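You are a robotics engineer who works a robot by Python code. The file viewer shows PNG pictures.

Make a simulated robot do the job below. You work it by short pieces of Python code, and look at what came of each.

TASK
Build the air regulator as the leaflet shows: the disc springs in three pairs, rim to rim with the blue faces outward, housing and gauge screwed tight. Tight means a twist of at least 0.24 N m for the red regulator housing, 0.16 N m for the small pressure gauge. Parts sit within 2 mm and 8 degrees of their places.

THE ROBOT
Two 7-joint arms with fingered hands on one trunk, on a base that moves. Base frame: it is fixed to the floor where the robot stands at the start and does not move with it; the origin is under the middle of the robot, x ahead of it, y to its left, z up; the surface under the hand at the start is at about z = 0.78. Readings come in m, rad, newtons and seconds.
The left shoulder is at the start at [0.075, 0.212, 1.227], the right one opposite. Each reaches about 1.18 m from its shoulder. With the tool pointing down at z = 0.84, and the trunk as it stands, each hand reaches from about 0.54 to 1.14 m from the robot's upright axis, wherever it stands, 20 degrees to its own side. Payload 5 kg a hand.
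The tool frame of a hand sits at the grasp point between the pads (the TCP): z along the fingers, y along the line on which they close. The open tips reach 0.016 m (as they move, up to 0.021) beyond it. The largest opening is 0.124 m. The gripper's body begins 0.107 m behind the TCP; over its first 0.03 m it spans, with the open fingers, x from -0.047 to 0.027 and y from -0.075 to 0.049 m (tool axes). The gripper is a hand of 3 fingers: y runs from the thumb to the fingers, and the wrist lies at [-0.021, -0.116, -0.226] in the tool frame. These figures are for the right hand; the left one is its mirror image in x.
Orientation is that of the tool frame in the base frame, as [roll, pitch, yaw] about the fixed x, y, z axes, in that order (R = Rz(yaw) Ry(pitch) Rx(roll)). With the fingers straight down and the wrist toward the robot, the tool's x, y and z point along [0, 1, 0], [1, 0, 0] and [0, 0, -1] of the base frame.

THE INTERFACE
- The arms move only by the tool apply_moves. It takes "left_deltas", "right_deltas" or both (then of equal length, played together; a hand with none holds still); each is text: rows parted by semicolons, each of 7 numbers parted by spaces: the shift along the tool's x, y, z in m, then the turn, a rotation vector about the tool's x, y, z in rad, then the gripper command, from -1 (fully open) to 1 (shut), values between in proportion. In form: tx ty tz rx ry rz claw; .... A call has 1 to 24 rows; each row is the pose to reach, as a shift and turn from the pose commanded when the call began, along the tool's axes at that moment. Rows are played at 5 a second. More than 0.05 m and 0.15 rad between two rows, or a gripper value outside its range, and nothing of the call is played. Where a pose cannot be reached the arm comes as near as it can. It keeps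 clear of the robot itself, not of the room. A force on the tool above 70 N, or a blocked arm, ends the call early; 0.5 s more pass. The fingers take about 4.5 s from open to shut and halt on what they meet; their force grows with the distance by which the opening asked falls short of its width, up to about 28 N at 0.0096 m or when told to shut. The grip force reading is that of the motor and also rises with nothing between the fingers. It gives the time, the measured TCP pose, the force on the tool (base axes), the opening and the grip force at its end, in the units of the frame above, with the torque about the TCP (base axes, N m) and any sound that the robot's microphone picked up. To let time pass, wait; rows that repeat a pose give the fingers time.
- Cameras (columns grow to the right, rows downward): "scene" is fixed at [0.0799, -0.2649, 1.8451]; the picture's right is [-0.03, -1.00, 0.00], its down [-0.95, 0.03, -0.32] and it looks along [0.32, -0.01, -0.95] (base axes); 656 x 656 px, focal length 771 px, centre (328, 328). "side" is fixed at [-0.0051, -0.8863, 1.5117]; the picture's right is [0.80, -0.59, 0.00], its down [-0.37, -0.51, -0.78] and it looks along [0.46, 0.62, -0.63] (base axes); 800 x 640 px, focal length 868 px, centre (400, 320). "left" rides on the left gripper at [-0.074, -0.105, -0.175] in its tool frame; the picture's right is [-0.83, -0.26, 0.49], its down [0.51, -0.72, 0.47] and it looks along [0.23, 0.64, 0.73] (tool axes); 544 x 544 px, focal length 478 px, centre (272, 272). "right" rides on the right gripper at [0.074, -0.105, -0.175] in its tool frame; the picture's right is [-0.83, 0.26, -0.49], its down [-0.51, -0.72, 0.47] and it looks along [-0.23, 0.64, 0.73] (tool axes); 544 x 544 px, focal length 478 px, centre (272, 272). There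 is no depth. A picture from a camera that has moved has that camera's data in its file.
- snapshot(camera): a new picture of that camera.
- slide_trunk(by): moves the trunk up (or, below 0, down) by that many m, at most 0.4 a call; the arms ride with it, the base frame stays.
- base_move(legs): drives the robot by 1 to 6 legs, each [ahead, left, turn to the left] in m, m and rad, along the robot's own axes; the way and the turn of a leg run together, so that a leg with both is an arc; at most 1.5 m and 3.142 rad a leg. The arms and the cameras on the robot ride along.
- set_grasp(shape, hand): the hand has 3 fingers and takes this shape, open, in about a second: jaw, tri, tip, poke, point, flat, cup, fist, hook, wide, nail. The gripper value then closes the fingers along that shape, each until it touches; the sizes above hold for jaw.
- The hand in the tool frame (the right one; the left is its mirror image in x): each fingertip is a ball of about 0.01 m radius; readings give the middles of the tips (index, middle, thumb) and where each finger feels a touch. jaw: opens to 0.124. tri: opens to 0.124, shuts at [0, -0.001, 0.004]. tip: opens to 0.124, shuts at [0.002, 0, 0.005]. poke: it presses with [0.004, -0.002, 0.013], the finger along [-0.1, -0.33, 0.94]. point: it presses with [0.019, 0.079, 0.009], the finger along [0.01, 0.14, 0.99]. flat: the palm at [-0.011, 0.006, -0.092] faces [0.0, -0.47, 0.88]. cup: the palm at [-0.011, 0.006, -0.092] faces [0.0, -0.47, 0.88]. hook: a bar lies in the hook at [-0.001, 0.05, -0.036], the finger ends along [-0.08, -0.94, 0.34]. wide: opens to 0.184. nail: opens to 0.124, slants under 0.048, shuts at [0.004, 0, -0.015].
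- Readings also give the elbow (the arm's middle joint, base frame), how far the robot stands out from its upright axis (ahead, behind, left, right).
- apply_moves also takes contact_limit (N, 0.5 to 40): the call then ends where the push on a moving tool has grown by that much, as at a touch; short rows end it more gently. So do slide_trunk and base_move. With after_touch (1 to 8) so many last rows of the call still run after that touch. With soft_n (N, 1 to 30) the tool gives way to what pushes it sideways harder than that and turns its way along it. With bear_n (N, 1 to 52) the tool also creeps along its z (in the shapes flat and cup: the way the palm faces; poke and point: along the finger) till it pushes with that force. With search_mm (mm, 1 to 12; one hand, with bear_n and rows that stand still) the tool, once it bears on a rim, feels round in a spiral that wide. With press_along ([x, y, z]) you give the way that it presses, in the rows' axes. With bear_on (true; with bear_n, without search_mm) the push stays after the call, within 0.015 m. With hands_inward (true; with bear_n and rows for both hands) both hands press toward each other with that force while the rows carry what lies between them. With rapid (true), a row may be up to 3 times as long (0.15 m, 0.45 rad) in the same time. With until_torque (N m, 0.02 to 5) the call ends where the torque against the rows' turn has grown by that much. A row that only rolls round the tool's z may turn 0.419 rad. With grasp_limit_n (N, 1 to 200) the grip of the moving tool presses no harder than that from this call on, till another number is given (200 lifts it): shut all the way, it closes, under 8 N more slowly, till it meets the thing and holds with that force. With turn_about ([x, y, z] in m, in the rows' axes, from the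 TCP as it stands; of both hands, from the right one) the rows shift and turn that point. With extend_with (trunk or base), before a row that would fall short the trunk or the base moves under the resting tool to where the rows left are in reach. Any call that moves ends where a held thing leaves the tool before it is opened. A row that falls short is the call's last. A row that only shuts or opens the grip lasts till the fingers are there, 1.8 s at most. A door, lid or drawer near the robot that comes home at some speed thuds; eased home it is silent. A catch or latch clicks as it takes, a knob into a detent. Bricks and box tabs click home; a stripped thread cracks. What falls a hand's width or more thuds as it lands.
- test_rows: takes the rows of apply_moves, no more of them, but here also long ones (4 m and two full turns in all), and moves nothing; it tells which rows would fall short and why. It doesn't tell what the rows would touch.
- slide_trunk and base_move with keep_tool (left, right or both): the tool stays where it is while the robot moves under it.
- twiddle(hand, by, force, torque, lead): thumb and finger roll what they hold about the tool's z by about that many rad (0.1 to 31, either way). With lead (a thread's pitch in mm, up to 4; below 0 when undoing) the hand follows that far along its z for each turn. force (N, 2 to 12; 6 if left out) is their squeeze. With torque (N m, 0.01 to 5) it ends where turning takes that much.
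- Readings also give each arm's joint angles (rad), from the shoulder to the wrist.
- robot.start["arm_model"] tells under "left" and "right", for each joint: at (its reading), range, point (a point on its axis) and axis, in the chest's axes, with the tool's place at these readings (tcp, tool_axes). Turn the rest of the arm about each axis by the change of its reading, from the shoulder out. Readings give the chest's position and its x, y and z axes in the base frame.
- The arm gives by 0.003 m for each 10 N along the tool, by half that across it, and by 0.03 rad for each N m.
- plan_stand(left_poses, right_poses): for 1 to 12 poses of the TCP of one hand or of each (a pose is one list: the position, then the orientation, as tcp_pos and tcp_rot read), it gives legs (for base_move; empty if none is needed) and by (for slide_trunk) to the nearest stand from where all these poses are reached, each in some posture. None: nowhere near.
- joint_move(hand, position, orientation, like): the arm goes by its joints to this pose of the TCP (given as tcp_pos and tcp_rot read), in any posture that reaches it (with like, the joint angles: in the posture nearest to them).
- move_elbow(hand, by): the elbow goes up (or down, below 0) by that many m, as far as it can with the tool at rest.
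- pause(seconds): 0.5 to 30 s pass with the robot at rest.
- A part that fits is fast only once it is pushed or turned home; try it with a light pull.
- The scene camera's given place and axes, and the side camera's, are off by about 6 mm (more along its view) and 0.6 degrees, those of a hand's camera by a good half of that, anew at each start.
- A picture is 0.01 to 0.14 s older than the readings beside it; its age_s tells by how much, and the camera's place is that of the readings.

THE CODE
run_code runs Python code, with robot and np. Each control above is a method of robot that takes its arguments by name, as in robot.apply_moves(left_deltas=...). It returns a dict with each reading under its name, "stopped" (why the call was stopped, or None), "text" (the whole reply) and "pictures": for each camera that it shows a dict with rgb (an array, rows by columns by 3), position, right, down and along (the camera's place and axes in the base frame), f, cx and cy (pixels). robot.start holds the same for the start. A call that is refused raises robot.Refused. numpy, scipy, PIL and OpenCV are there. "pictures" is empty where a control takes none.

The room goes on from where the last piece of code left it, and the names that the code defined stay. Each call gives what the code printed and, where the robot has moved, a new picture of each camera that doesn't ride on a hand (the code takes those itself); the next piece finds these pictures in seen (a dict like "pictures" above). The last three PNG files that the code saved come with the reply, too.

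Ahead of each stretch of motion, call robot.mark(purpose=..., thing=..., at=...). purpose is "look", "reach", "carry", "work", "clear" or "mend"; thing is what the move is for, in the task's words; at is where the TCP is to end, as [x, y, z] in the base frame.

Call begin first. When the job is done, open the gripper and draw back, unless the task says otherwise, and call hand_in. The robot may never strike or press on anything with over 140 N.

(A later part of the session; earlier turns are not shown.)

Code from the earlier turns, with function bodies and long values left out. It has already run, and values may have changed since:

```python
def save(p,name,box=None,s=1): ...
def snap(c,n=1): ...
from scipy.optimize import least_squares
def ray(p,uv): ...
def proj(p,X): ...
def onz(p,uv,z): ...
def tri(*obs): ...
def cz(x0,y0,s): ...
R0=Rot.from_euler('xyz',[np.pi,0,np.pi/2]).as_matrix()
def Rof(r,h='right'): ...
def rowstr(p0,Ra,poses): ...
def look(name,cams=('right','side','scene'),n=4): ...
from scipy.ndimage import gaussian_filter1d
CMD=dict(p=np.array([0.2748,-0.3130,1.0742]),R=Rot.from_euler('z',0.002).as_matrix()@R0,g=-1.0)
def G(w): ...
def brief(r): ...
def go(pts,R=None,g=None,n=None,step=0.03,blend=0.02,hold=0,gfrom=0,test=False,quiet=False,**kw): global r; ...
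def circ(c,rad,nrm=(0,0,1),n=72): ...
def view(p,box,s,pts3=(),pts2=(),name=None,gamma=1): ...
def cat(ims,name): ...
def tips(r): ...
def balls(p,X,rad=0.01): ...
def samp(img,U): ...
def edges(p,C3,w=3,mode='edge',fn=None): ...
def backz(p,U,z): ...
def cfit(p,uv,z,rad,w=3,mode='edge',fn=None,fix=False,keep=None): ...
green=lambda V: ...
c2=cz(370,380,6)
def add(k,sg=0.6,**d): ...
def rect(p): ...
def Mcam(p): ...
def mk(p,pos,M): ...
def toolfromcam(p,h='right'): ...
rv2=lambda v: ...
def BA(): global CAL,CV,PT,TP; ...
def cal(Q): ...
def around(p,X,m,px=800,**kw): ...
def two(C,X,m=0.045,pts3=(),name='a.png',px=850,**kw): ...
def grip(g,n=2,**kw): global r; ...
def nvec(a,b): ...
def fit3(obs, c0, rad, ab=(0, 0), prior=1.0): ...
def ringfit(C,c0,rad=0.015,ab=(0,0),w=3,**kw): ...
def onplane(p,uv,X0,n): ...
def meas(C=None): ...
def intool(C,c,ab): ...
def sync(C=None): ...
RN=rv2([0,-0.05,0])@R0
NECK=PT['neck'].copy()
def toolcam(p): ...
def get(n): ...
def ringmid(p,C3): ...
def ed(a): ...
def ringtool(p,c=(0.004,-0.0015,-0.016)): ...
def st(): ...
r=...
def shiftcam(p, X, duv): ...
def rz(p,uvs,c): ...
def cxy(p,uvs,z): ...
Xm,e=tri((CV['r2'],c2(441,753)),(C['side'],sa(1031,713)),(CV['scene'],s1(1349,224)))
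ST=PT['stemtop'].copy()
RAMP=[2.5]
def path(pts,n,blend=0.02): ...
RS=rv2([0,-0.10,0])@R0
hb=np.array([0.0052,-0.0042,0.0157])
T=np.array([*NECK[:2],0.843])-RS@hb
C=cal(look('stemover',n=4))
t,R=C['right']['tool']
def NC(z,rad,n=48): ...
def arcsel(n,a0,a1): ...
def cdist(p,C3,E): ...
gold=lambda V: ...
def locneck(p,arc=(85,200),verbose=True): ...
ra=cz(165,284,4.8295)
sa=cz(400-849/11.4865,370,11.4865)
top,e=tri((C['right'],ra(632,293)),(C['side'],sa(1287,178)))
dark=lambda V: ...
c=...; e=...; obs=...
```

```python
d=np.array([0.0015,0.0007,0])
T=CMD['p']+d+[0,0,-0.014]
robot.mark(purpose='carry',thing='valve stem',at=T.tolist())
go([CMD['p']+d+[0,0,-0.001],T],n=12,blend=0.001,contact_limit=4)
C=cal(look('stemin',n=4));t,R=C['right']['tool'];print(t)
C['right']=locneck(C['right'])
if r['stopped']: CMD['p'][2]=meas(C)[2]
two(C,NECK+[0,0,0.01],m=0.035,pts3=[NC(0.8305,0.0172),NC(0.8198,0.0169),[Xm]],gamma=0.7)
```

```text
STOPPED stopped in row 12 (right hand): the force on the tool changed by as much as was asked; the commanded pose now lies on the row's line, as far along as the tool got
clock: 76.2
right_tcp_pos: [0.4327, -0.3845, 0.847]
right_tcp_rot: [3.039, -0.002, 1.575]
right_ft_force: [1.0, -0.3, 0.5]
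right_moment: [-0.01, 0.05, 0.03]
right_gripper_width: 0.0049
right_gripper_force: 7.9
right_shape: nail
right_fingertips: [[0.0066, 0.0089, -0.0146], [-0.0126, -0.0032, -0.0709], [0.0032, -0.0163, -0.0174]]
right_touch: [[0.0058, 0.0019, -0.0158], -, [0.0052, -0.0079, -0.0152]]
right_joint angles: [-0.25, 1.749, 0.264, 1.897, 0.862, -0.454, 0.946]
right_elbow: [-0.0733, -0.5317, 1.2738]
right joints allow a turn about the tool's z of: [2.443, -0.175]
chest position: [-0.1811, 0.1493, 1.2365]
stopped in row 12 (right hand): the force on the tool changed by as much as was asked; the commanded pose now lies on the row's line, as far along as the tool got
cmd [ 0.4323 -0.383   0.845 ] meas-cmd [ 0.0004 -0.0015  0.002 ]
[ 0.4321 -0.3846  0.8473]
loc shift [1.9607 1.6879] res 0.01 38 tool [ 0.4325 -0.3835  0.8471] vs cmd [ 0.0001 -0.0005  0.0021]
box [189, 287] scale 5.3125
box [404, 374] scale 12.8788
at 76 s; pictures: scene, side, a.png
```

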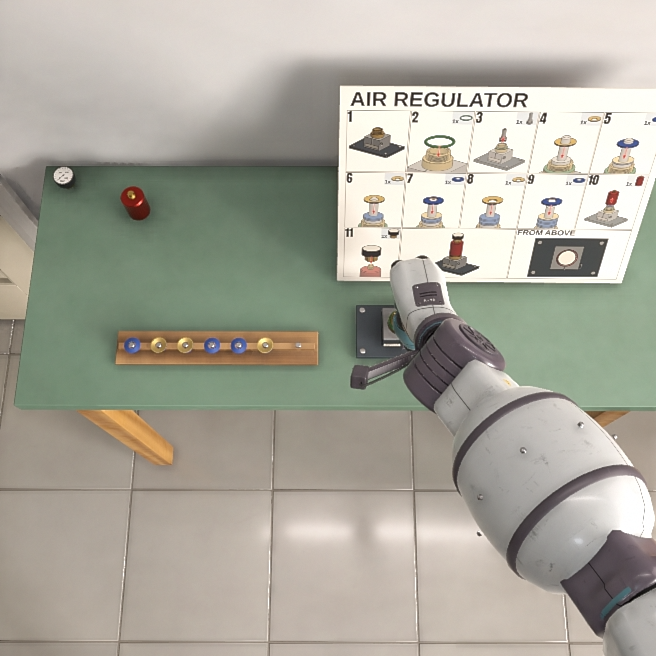

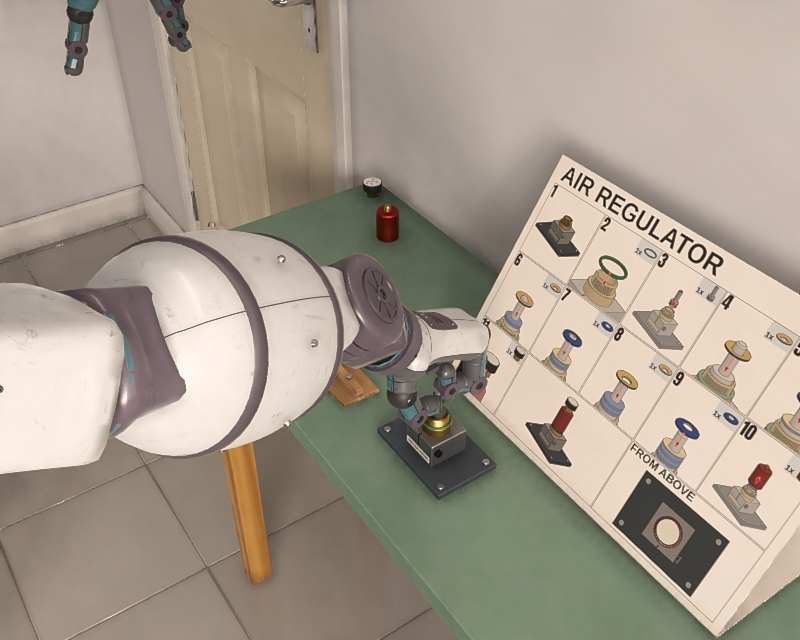

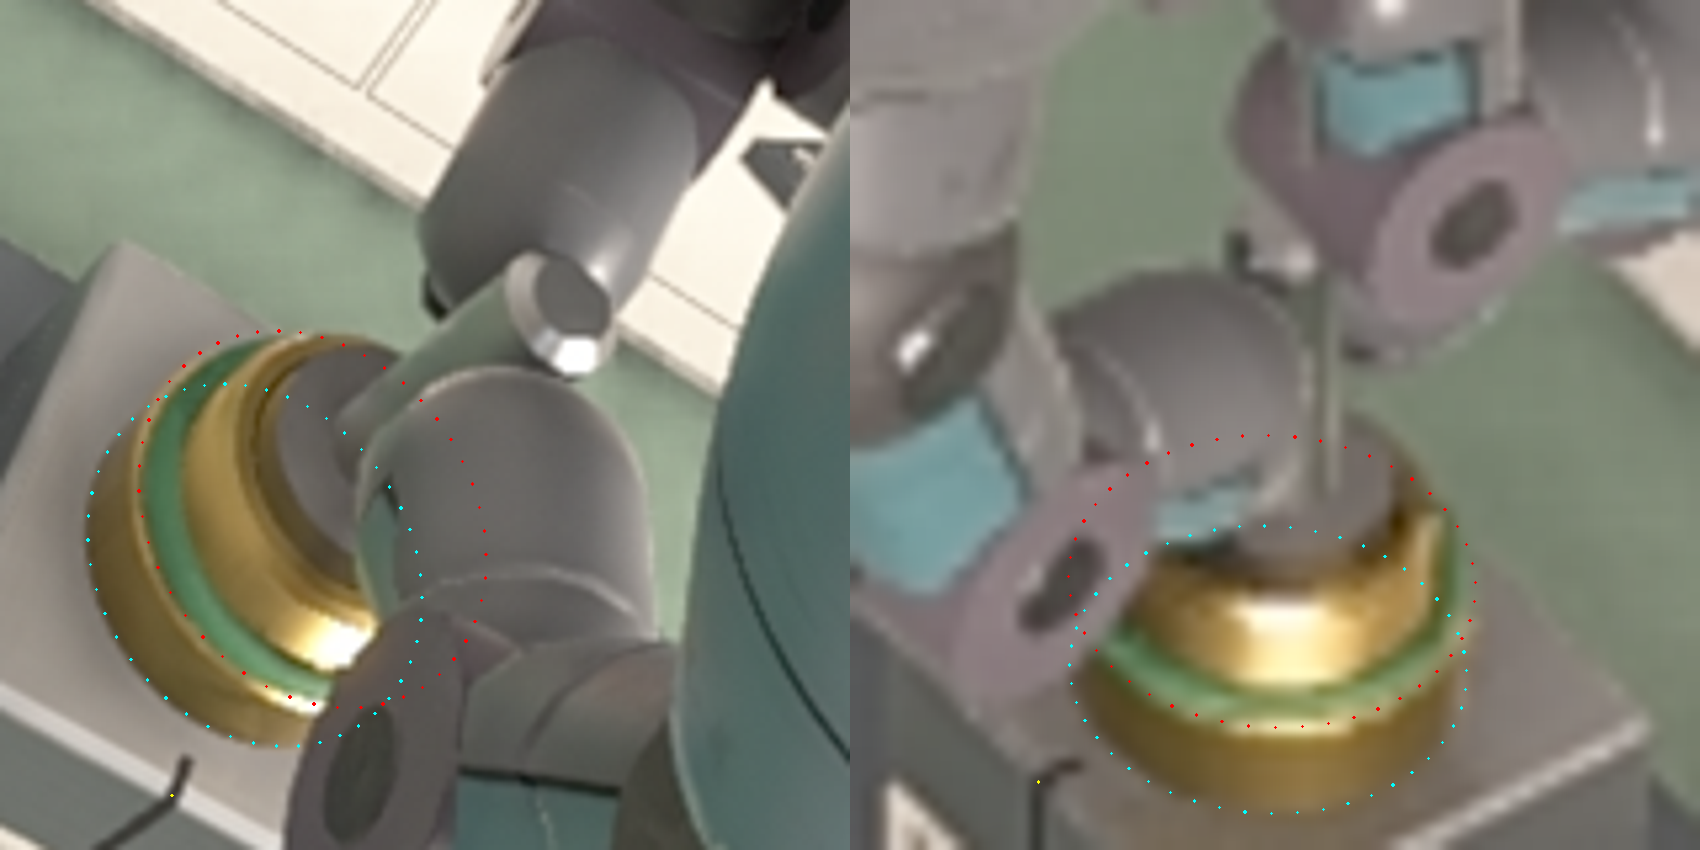

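```python
def zfix(p,uvs,rad):
    return least_squares(lambda q:np.linalg.norm(backz(p,np.array(uvs),q[0])[:,:2]-NECK[:2],axis=1)-rad,[0.832],x_scale=1e-3).x
print('floor',zfix(CV['r2'],[c2(560,400),c2(600,440),c2(623,500),c2(630,560)],0.0101))
ra=cz(189,287,5.3125)
print('flange top',rz(C['right'],[ra(345,345),ra(295,372),ra(275,430),ra(292,495),ra(340,552)],NECK))
o,d=ray(C['right'],ra(573,298));s=((NECK[:2]-o[:2])@d[:2])/(d[:2]@d[:2]);print('top',o+d*s,o+d*s-NECK)
print('table z', tri((CV['scene'],(140*0+60/4,100+1220/4)),(CV['side'],(100+232/4,1020/4))))
```

```text
floor [0.8322]
flange top (array([0.0104, 0.8422]), np.float64(9.941374542253231e-05))
top [ 0.4285 -0.378   0.8713] [0.0003 0.0005 0.0323]
table z (array([0.3408, 0.1675, 0.7773]), [array([-0.1,  0.4]), array([ 0.4, -0.1])])
at 76 s; pictures: none, as the robot has not moved
```

```python
CMD['p']+=[0.0001,-0.0006,0]
robot.mark(purpose='clear',thing='valve stem',at=(CMD['p']+[0,0,0.03]).tolist())
r=robot.apply_moves(right_deltas='0 0 0 0 0 0 %.5f'%G(0.030));CMD['g']=G(0.030);st()
HD=np.array([0.0041,-0.0013,-0.0153])
DZ={'gold':0.7960,'blue':0.7954}
def todisc(k,col):
    global D,COL,DK
    D=PT[k].copy();COL=col;DK=k
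    T=np.array([D[0],D[1],DZ[col]+0.003])-RN@HD
    robot.mark(purpose='reach',thing='disc spring, %s face up'%col,at=(T-[0,0,0.003]).tolist())
    p=CMD['p'];top=max(p[2]+0.005,0.878)
    go([[p[0],p[1],top],[p[0]-0.005,p[1]+0.05,top+0.002],T+[0,-0.01,0.045],T+[0,0,0.018],T],R=RN,g=G(0.030),step=0.028,blend=0.012,quiet=True);st()
def locdisc():
    global C,TG
    C=cal(look('at'+DK,n=3));p=C['right']
    c,rad,E,res=cfit(p,proj(p,D),D[2],0.0114,w=5)
    p=shiftcam(p,D,proj(p,c)-proj(p,D));t,R=p['tool'];C['right']=p
    v=ray(p,proj(p,D))[1];prior=0.3*np.array(r['right_tcp_pos'])+0.3*t+0.4*CMD['p'];t2=t+v*((prior-t)@v)
    TG=CMD['p']+(np.array([D[0],D[1],DZ[COL]])-R@HD-t2)
    print('rad',rad,res,'tool',t,t2,'read',r['right_tcp_pos'],'cmd',CMD['p'],'move',TG-CMD['p'])
    two(C,D,m=0.035,pts3=[circ(D,0.0114,n=36),tips(r)],gamma=0.7)
todisc('d5','gold');locdisc()
cat([around(C[k],NECK+[0,0,0.012],0.035,700,gamma=0.7,pts3=[NC(0.8712,0.0033,16),NC(0.8422,0.0098,24)]) for k in('scene','side')],'b.png')
```

```text
77.8 0.0303 0.2 [[0.0041, 0.0242, -0.0142], [-0.0125, -0.0036, -0.0568], [0.0025, -0.026, -0.0163]] None [-0.15, 0.19, 0.68] None
cmd [ 0.4126 -0.1923  0.7838] meas-cmd [ 0.0005  0.0006 -0.0008]
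80.6 0.0296 0.0 [[0.0041, 0.0242, -0.0142], [-0.0125, -0.0036, -0.0568], [0.0025, -0.026, -0.0163]] None None None
rad 0.01101731185514448 0.10735678988979969 tool [ 0.4122 -0.1924  0.7841] [ 0.4125 -0.1926  0.7837] read [0.4131, -0.1917, 0.783] cmd [ 0.4126 -0.1923  0.7838] move [ 0.0003  0.0003 -0.0029]
box [202, 272] scale 5.1829
box [301, 328] scale 15.1786
box [376, 290] scale 13.4615
box [404, 373] scale 10.6061
at 81 s; pictures: scene, side, a.png, b.png
```

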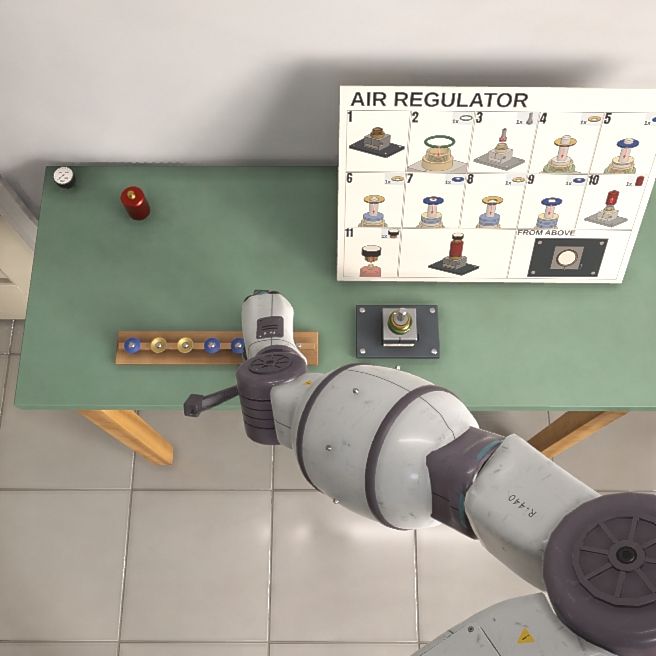

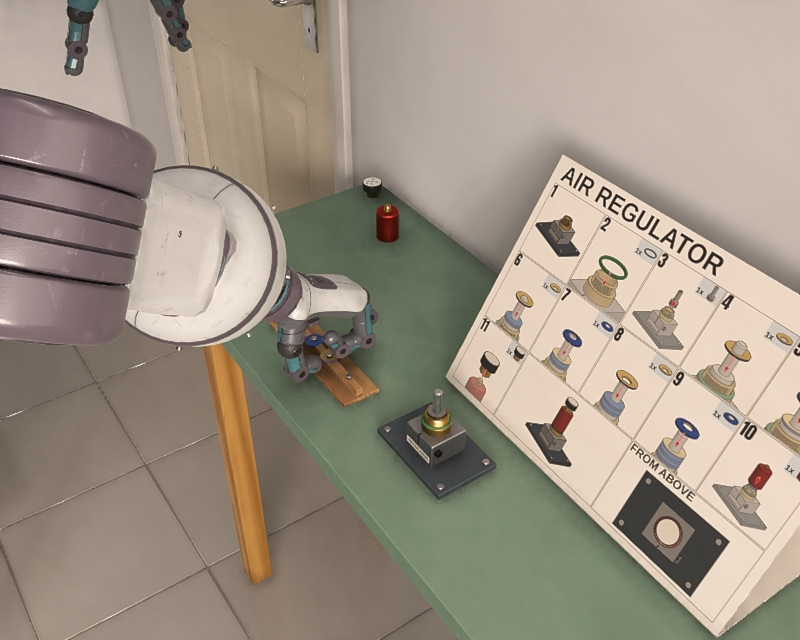

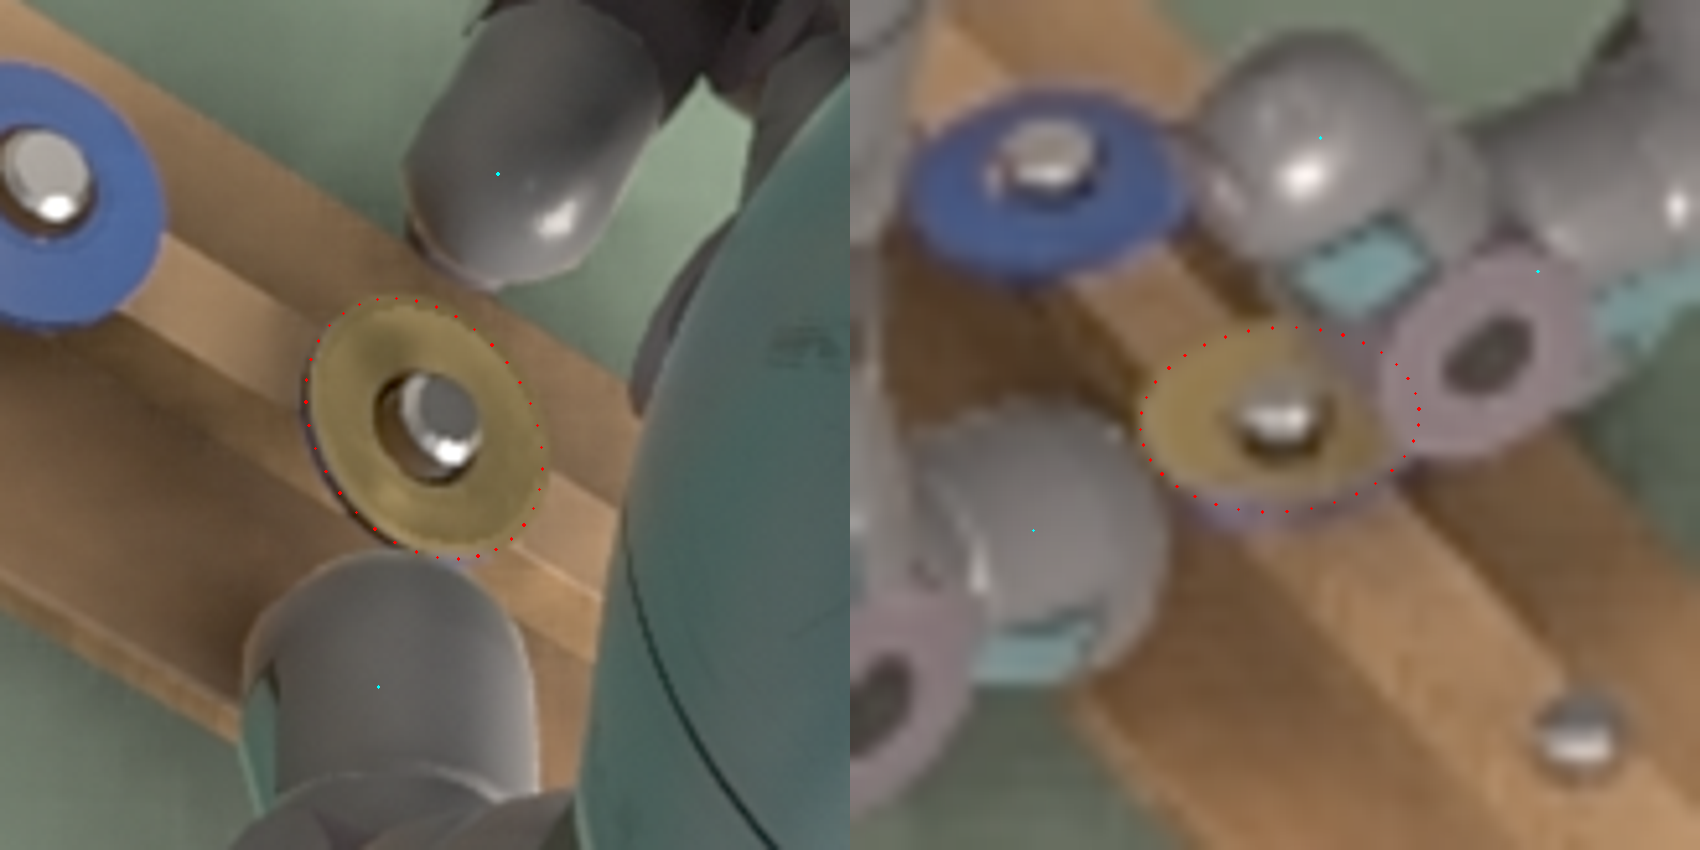

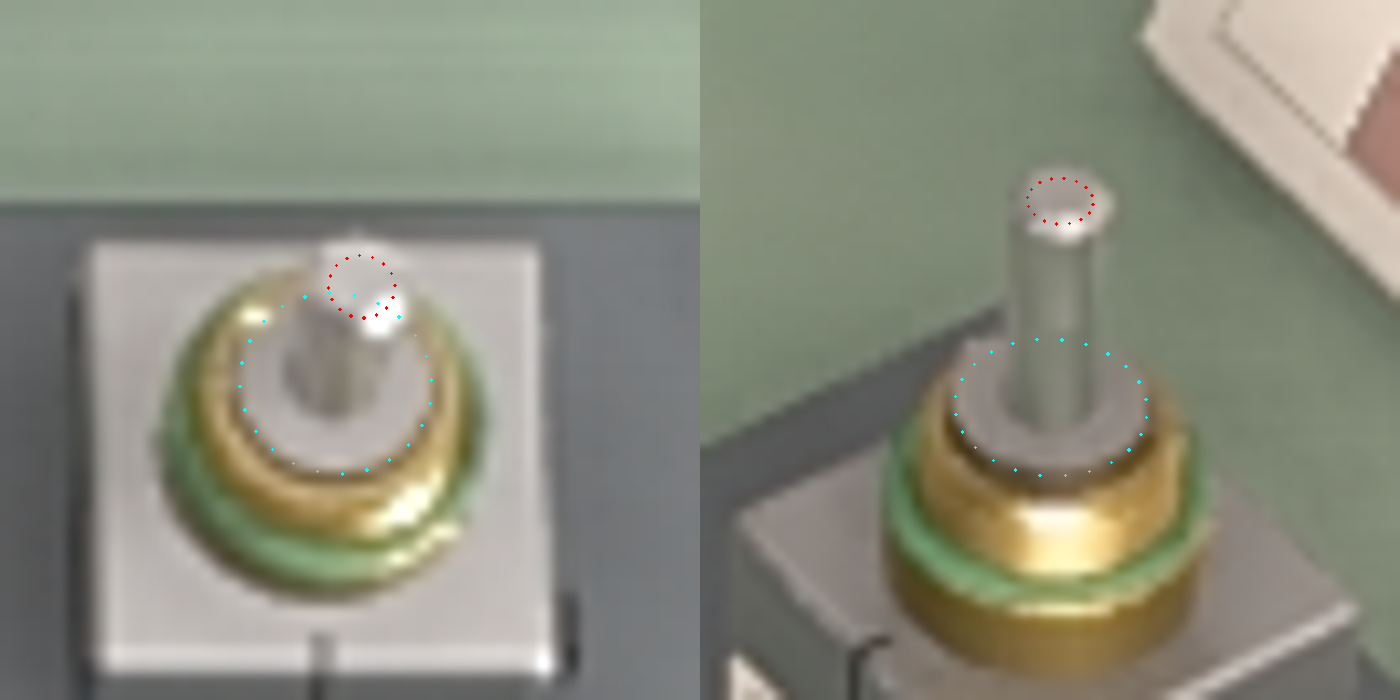

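```python
def pickdisc():
    global r,C
    go([TG],n=2,quiet=True)
    r=robot.apply_moves(right_deltas='0 0 0 0 0 0 1',grasp_limit_n=5);CMD['g']=1;st()
    C=cal(look('grip'+DK,n=2))
    two(C,D,m=0.035,pts3=[circ(D,0.0114,n=36),tips(r)],gamma=0.7)
pickdisc()
```

```text
cmd [ 0.4129 -0.192   0.7809] meas-cmd [-0.0004  0.0002 -0.0001]
82.6 0.0186 5.1 [[0.0054, 0.0167, -0.0153], [-0.0128, -0.0039, -0.0629], [0.0029, -0.0226, -0.0168]] [[0.0037, 0.0087, -0.0155], None, [0.0045, -0.0134, -0.0167]] [-0.17, 0.19, 0.45] None
box [205, 269] scale 5.1205
box [301, 328] scale 15.1786
at 83 s; pictures: scene, side, a.png
```

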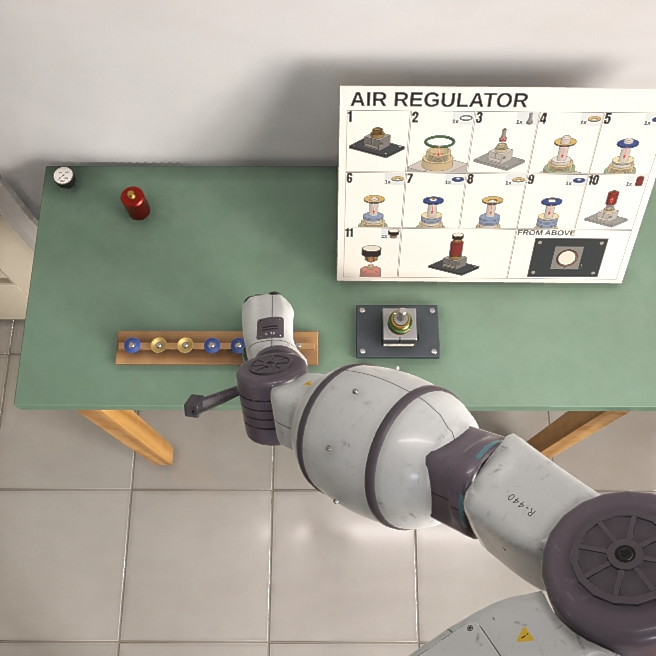

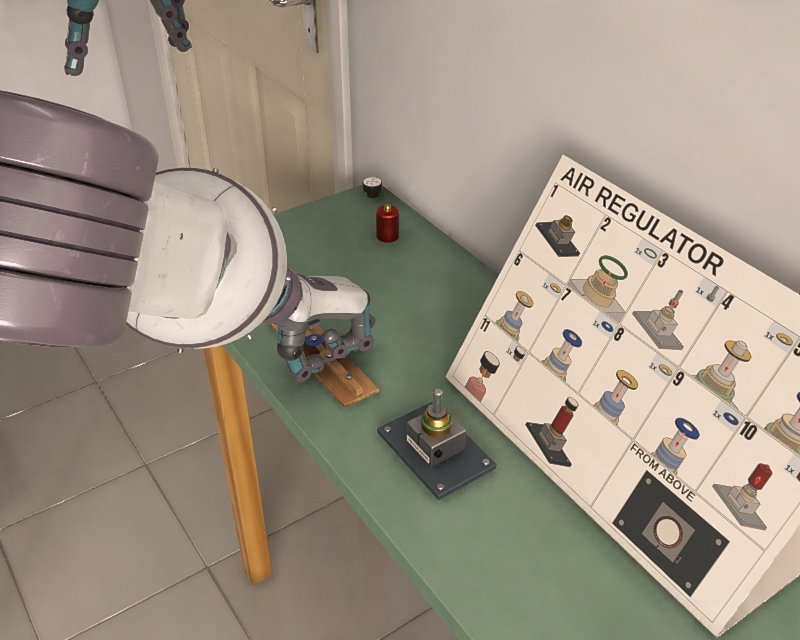

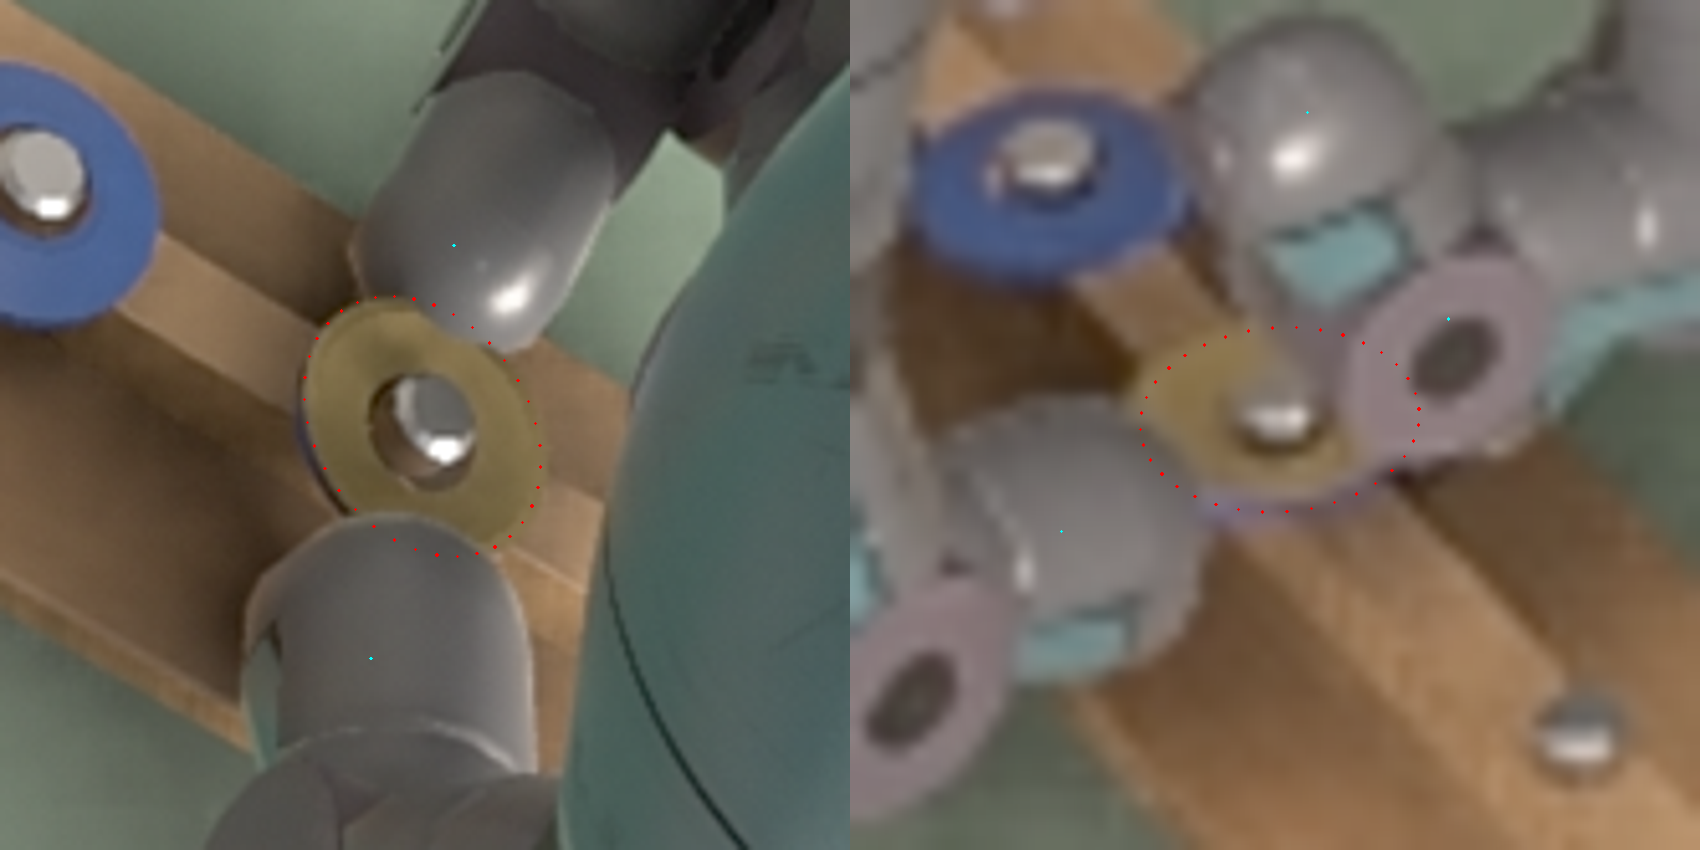

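```python
ROD=np.array([NECK[0]+0.0003,NECK[1]+0.0001,0.8712])
HH=np.array([0.0042,-0.0021,-0.0153])
def carrydisc():
    global C
    T=ROD+[0,0,0.0045]-RN@HH
    robot.mark(purpose='carry',thing='disc spring, %s face up'%COL,at=(T-[0,0,0.012]).tolist())
    p=CMD['p']
    RAMP[0]=3
    go([p+[0,0,0.018],p+[0.001,-0.008,0.035]],step=0.007,blend=0.008,quiet=True);st()
    if not r['stopped']:
        RAMP[0]=7;L=np.linalg.norm(T-CMD['p'])
        go([T+[-0.003,0.045,0.012],T+[0,0,0.012],T],n=24,blend=0.01,quiet=True);st()
    RAMP[0]=2.5
    C=cal(look('over'+DK,n=4))
    if r['stopped']: sync(C);two(C,CMD['p'],m=0.06,gamma=0.7);return
    C['right']=locneck(C['right']);t,R=C['right']['tool']
    two(C,ROD,m=0.03,pts3=[circ(t+R@HH,0.0114,n=36),circ(ROD,0.0033,n=24),NC(0.8422,0.0098,24)],gamma=0.7)
    view(C['right'],(140,260,380,500),4,[NC(0.8198,0.0169),[Xm]],name='b.png',gamma=0.7)
carrydisc()
```

```text
cmd [ 0.4139 -0.2     0.8159] meas-cmd [-0.0014  0.0009 -0.0006]
84.7 0.0167 4.7 [[0.006, 0.0171, -0.014], [-0.0128, -0.0039, -0.0688], [0.0029, -0.0226, -0.0168]] [[0.004, 0.0084, -0.0146], None, [0.0037, -0.013, -0.016]] None None
cmd [ 0.4314 -0.3826  0.8605] meas-cmd [-0.0009 -0.0007  0.0004]
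89.7 0.0163 5.0 [[0.006, 0.0171, -0.014], [-0.0128, -0.0039, -0.0688], [0.0028, -0.0224, -0.0162]] [[0.0045, 0.0093, -0.0153], None, [0.0041, -0.0131, -0.0155]] None None
loc shift [1.3314 2.1896] res 0.1 38 tool [ 0.4305 -0.3827  0.8604] vs cmd [-0.0009 -0.     -0.0001]
box [212, 286] scale 6.0714
box [410, 364] scale 15.1786
at 90 s; pictures: scene, side, a.png, b.png
```

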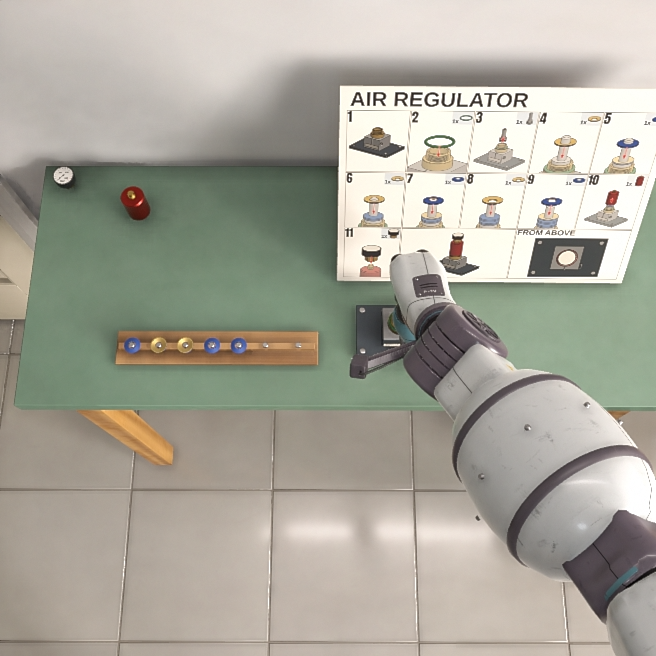

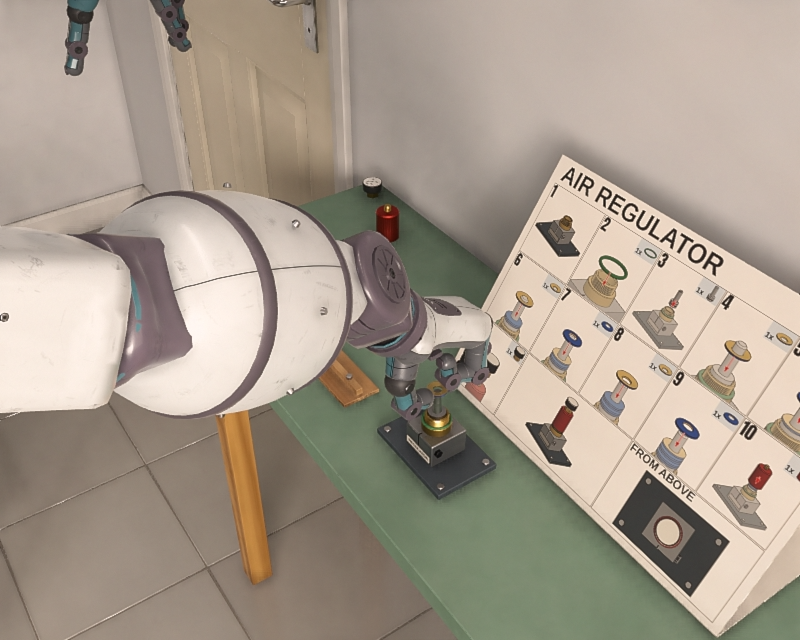

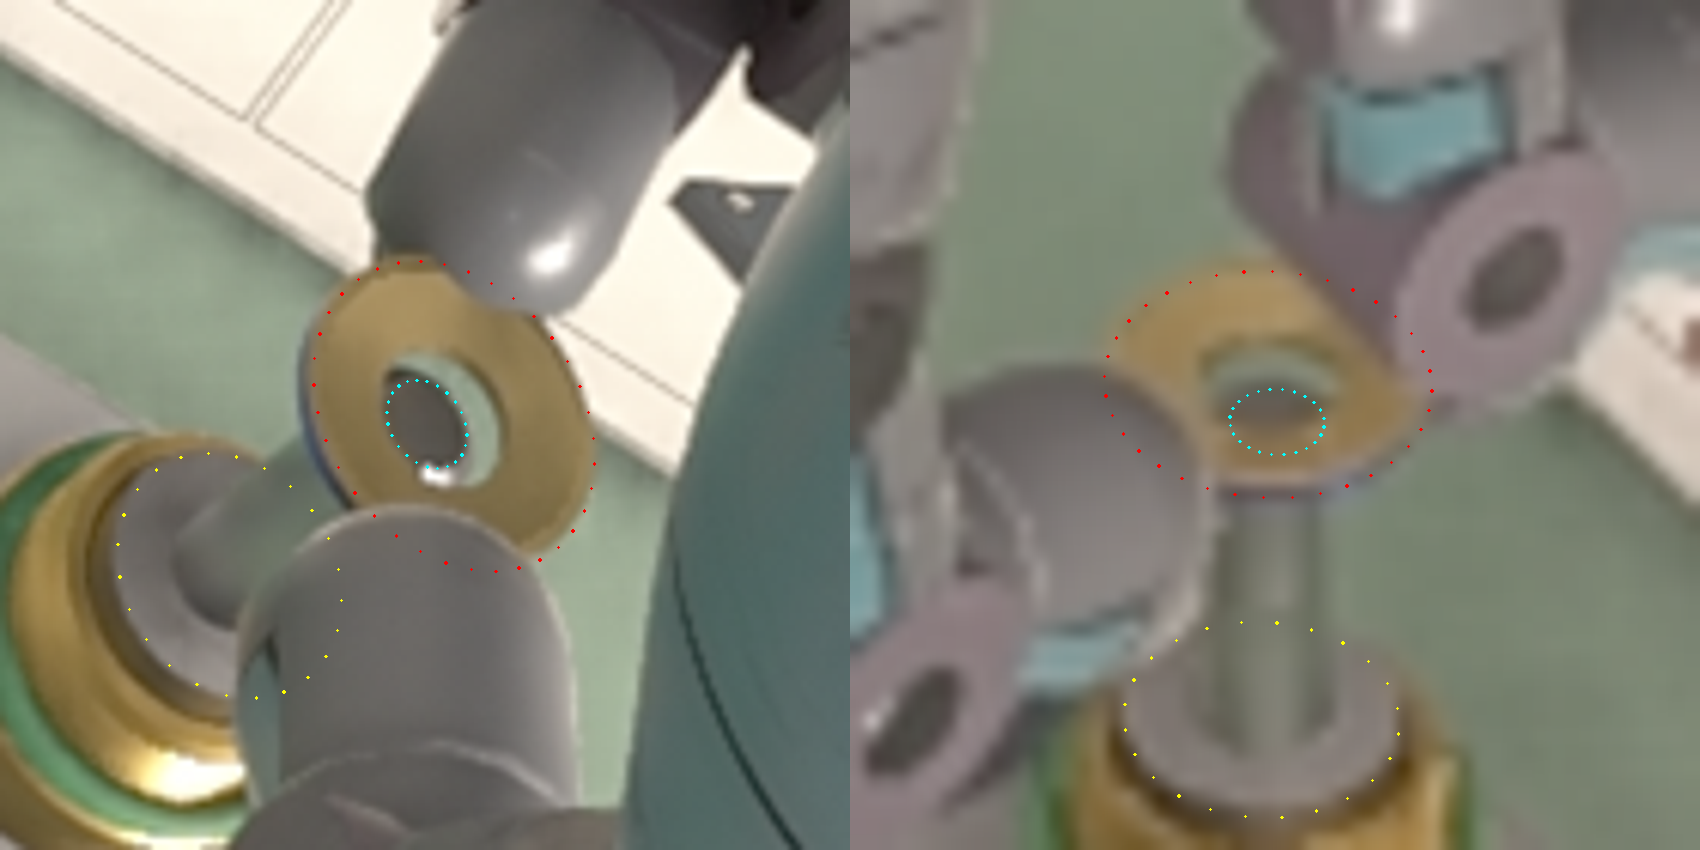

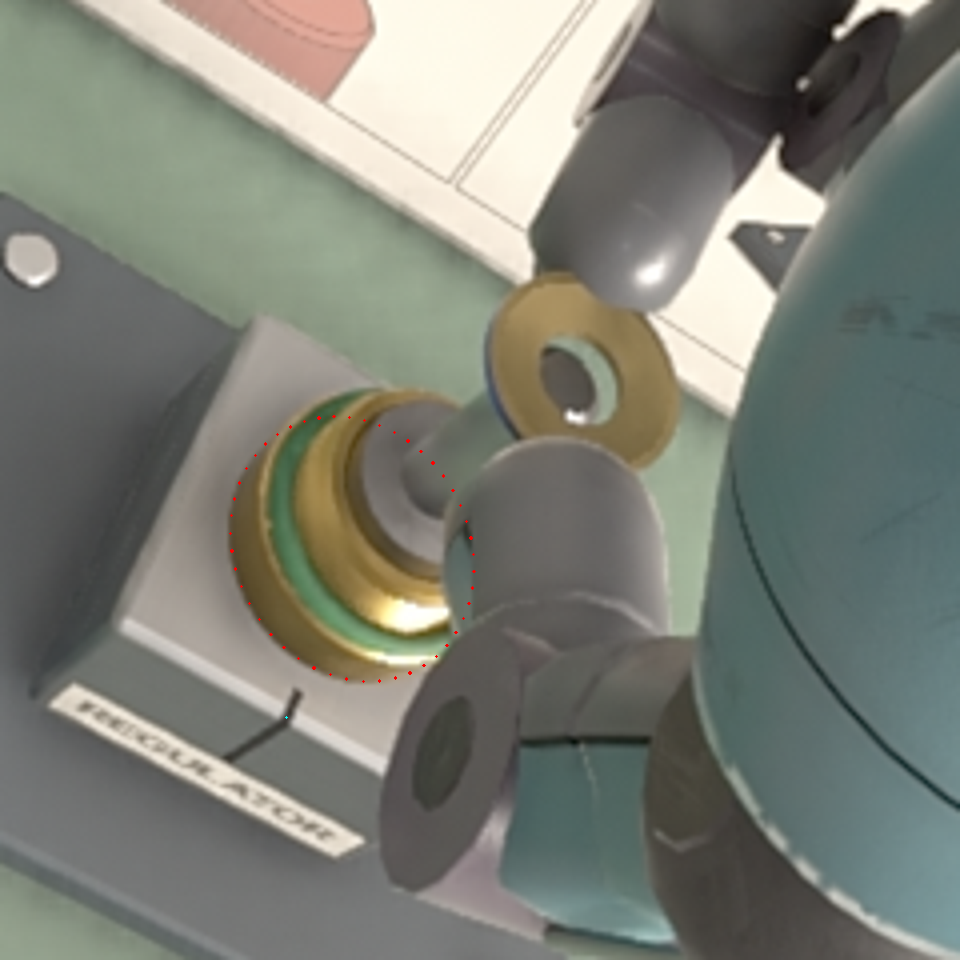

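```python
ra=cz(212,286,6.0714);sa=cz(410-850/15.1786,364,15.1786)
def holefit(C,col):
    t,R=C['right']['tool'];c=t+R@HH+[0,0,-0.0012 if col=='gold' else 0.0012]
    fn=(lambda V:-gold(V)) if col=='gold' else gold
    for w in(4,2,1.5):
        obs=[]
        for k in('right','side'):
            E,s,ok=edges(C[k],circ(c,0.0052,n=48),w*(1 if k=='right' else 0.6),mode='fall',fn=fn);ok&=s>0.3*np.median(s);obs.append((C[k],E[ok]))
        c,ab,e=fit3(obs,c,0.0052,prior=0.001)
    return c,e,obs
DUV=ra(421,419)-proj(C['right'],ROD);print(DUV)
C2=dict(C);C2['right']=shiftcam(C['right'],ROD,DUV)
X,e=tri((C2['right'],ra(441,420)),(C['side'],sa(1274.5,387)));print(X-ROD,e)
c,e,obs=holefit(C2,'gold');print(c-ROD,e)
cat([around(p,ROD,0.016,800,pts3=[circ(c,0.0052,n=36),circ(ROD,0.0034,n=24)],pts2=[E],gamma=0.7) for p,E in obs],'a.png')
```

```text
[-1.0222 -0.8148]
[-0.001  -0.0001  0.0034] [array([ 0.6, -1.3]), array([-0.4,  0.4])]
[-0.0013 -0.0002  0.0027] 0.18368379335919266
box [244, 318] scale 10.8108
box [423, 377] scale 26.6667
at 90 s; pictures: a.png
```

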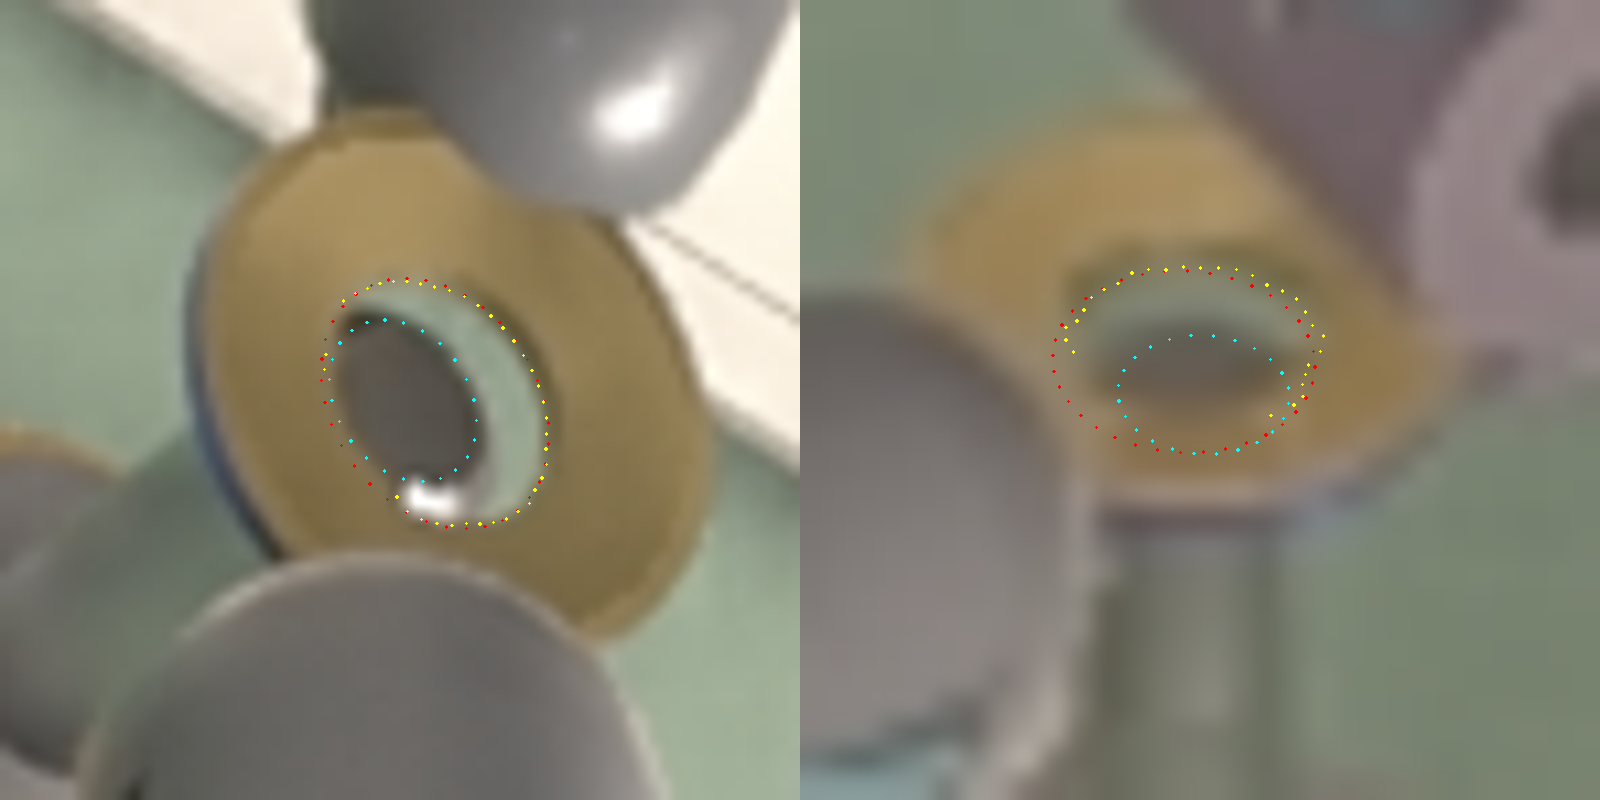

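```python
def threaddisc(d,zrel):
    global C
    d=np.array([d[0],d[1],0]);p=CMD['p'].copy();T=p+d;T[2]=zrel-(RN@HH)[2]
    L=p[2]-T[2];zs=[0.0003,0.0008]
    while zs[-1]<L: zs.append(min(L,zs[-1]+(0.0012 if zs[-1]<0.007 else 0.003)))
    global r
    r=robot.apply_moves(right_deltas=rowstr(p,CMD['R'],[(p+d-[0,0,z],CMD['R'],1) for z in zs]),contact_limit=2.5);CMD['p']=T;st();print(r['right_ft_force'],r['right_tcp_pos'],T)
    C=cal(look('on'+DK,n=3))
    if r['stopped']: CMD['p'][2]=meas(C)[2]
    two(C,ROD-[0,0,0.01],m=0.03,gamma=0.7)
threaddisc([0.0011,0.0001],0.858)
```

```text
92.5 0.0163 5.0 [[0.0063, 0.0156, -0.0138], [-0.0128, -0.0039, -0.0688], [0.0028, -0.0224, -0.0162]] [[0.0055, 0.0082, -0.0145], None, [0.0042, -0.0129, -0.0154]] None None
[-1.3, -0.3, -0.2] [0.4317, -0.3817, 0.8442] [ 0.4325 -0.3825  0.8428]
box [219, 277] scale 5.8219
box [410, 371] scale 15.1786
at 93 s; pictures: scene, side, a.png
```

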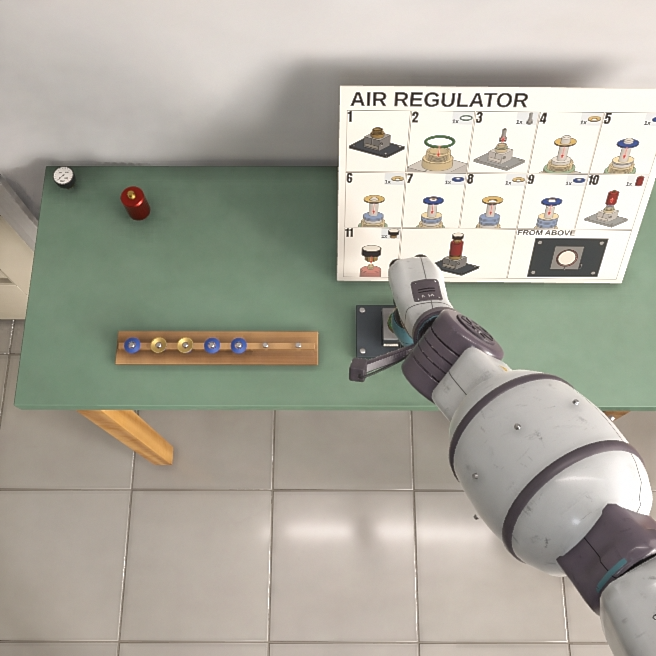

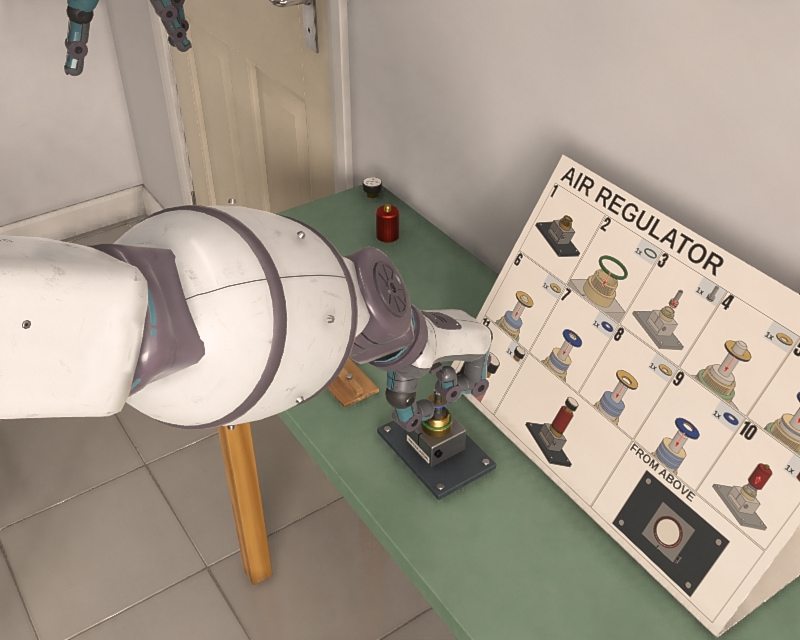

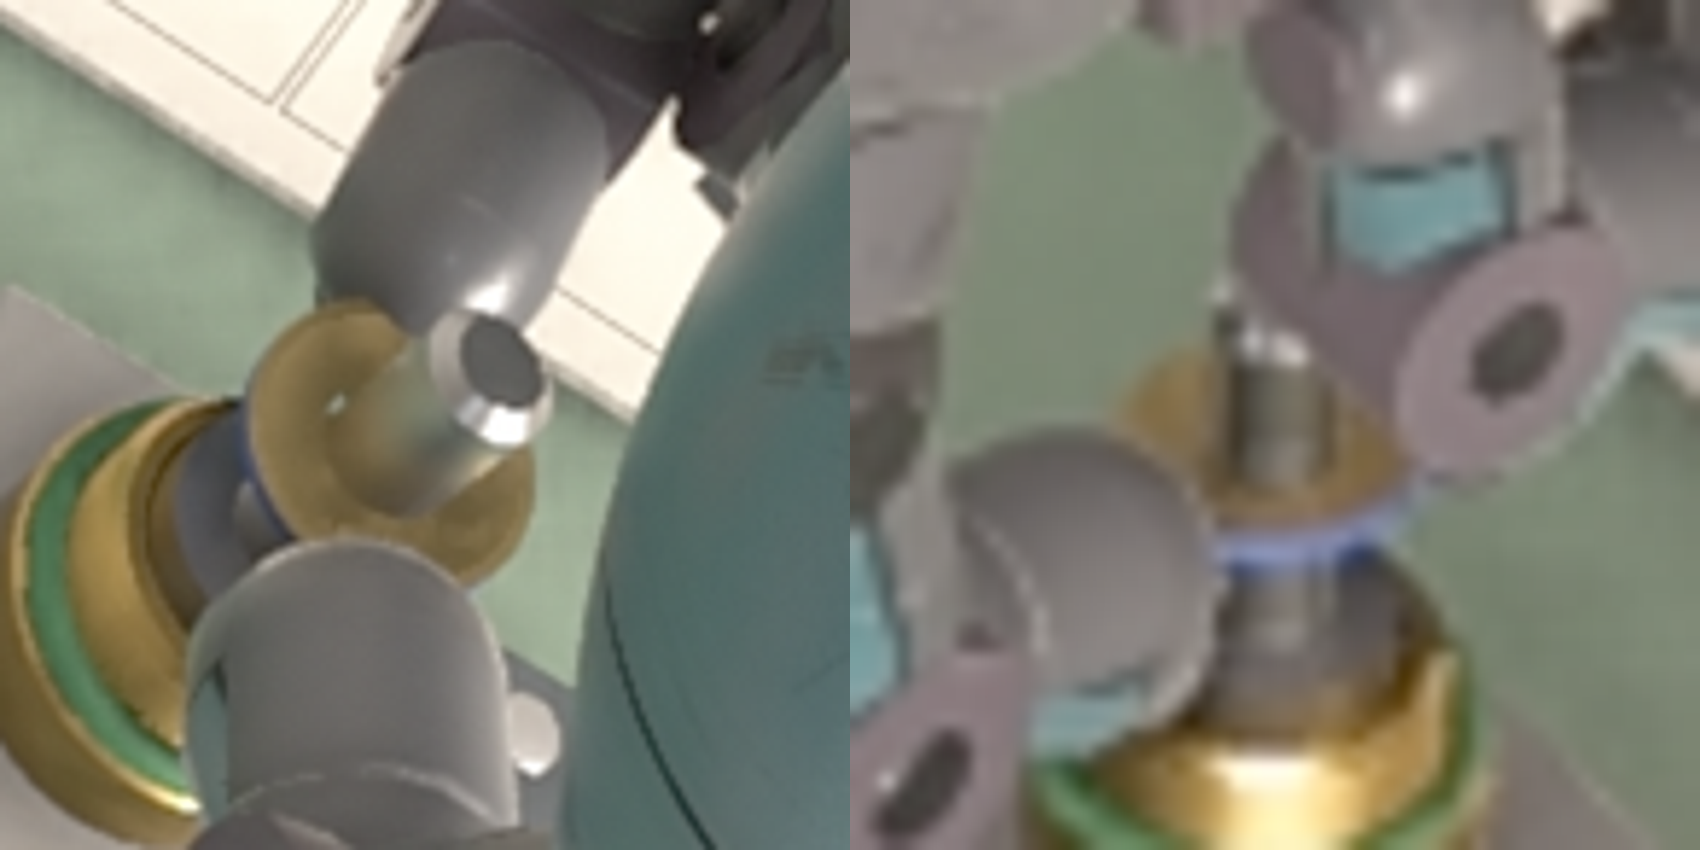

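```python
def reldisc():
    global r,C
    robot.mark(purpose='clear',thing='disc spring, %s face up'%COL,at=CMD['p'].tolist())
    r=robot.apply_moves(right_deltas='0 0 0 0 0 0 %.5f'%G(0.030));CMD['g']=G(0.030);st()
    C=cal(look('rel'+DK,n=3));C['right']=locneck(C['right'])
    two(C,ROD-[0,0,0.015],m=0.03,gamma=0.7,pts3=[circ(ROD,0.0034,n=24)])
reldisc()
```

```text
93.8 0.0305 0.0 [[0.0043, 0.0247, -0.014], [-0.0125, -0.0041, -0.0592], [0.0027, -0.0277, -0.0157]] None [-0.25, 0.01, 0.0] None
loc shift [0.0942 1.6911] res 0.09 38 tool [ 0.4324 -0.3826  0.8418] vs cmd [-0.0001 -0.     -0.001 ]
box [214, 284] scale 5.9028
box [410, 374] scale 15.1786
at 94 s; pictures: scene, side, a.png
```

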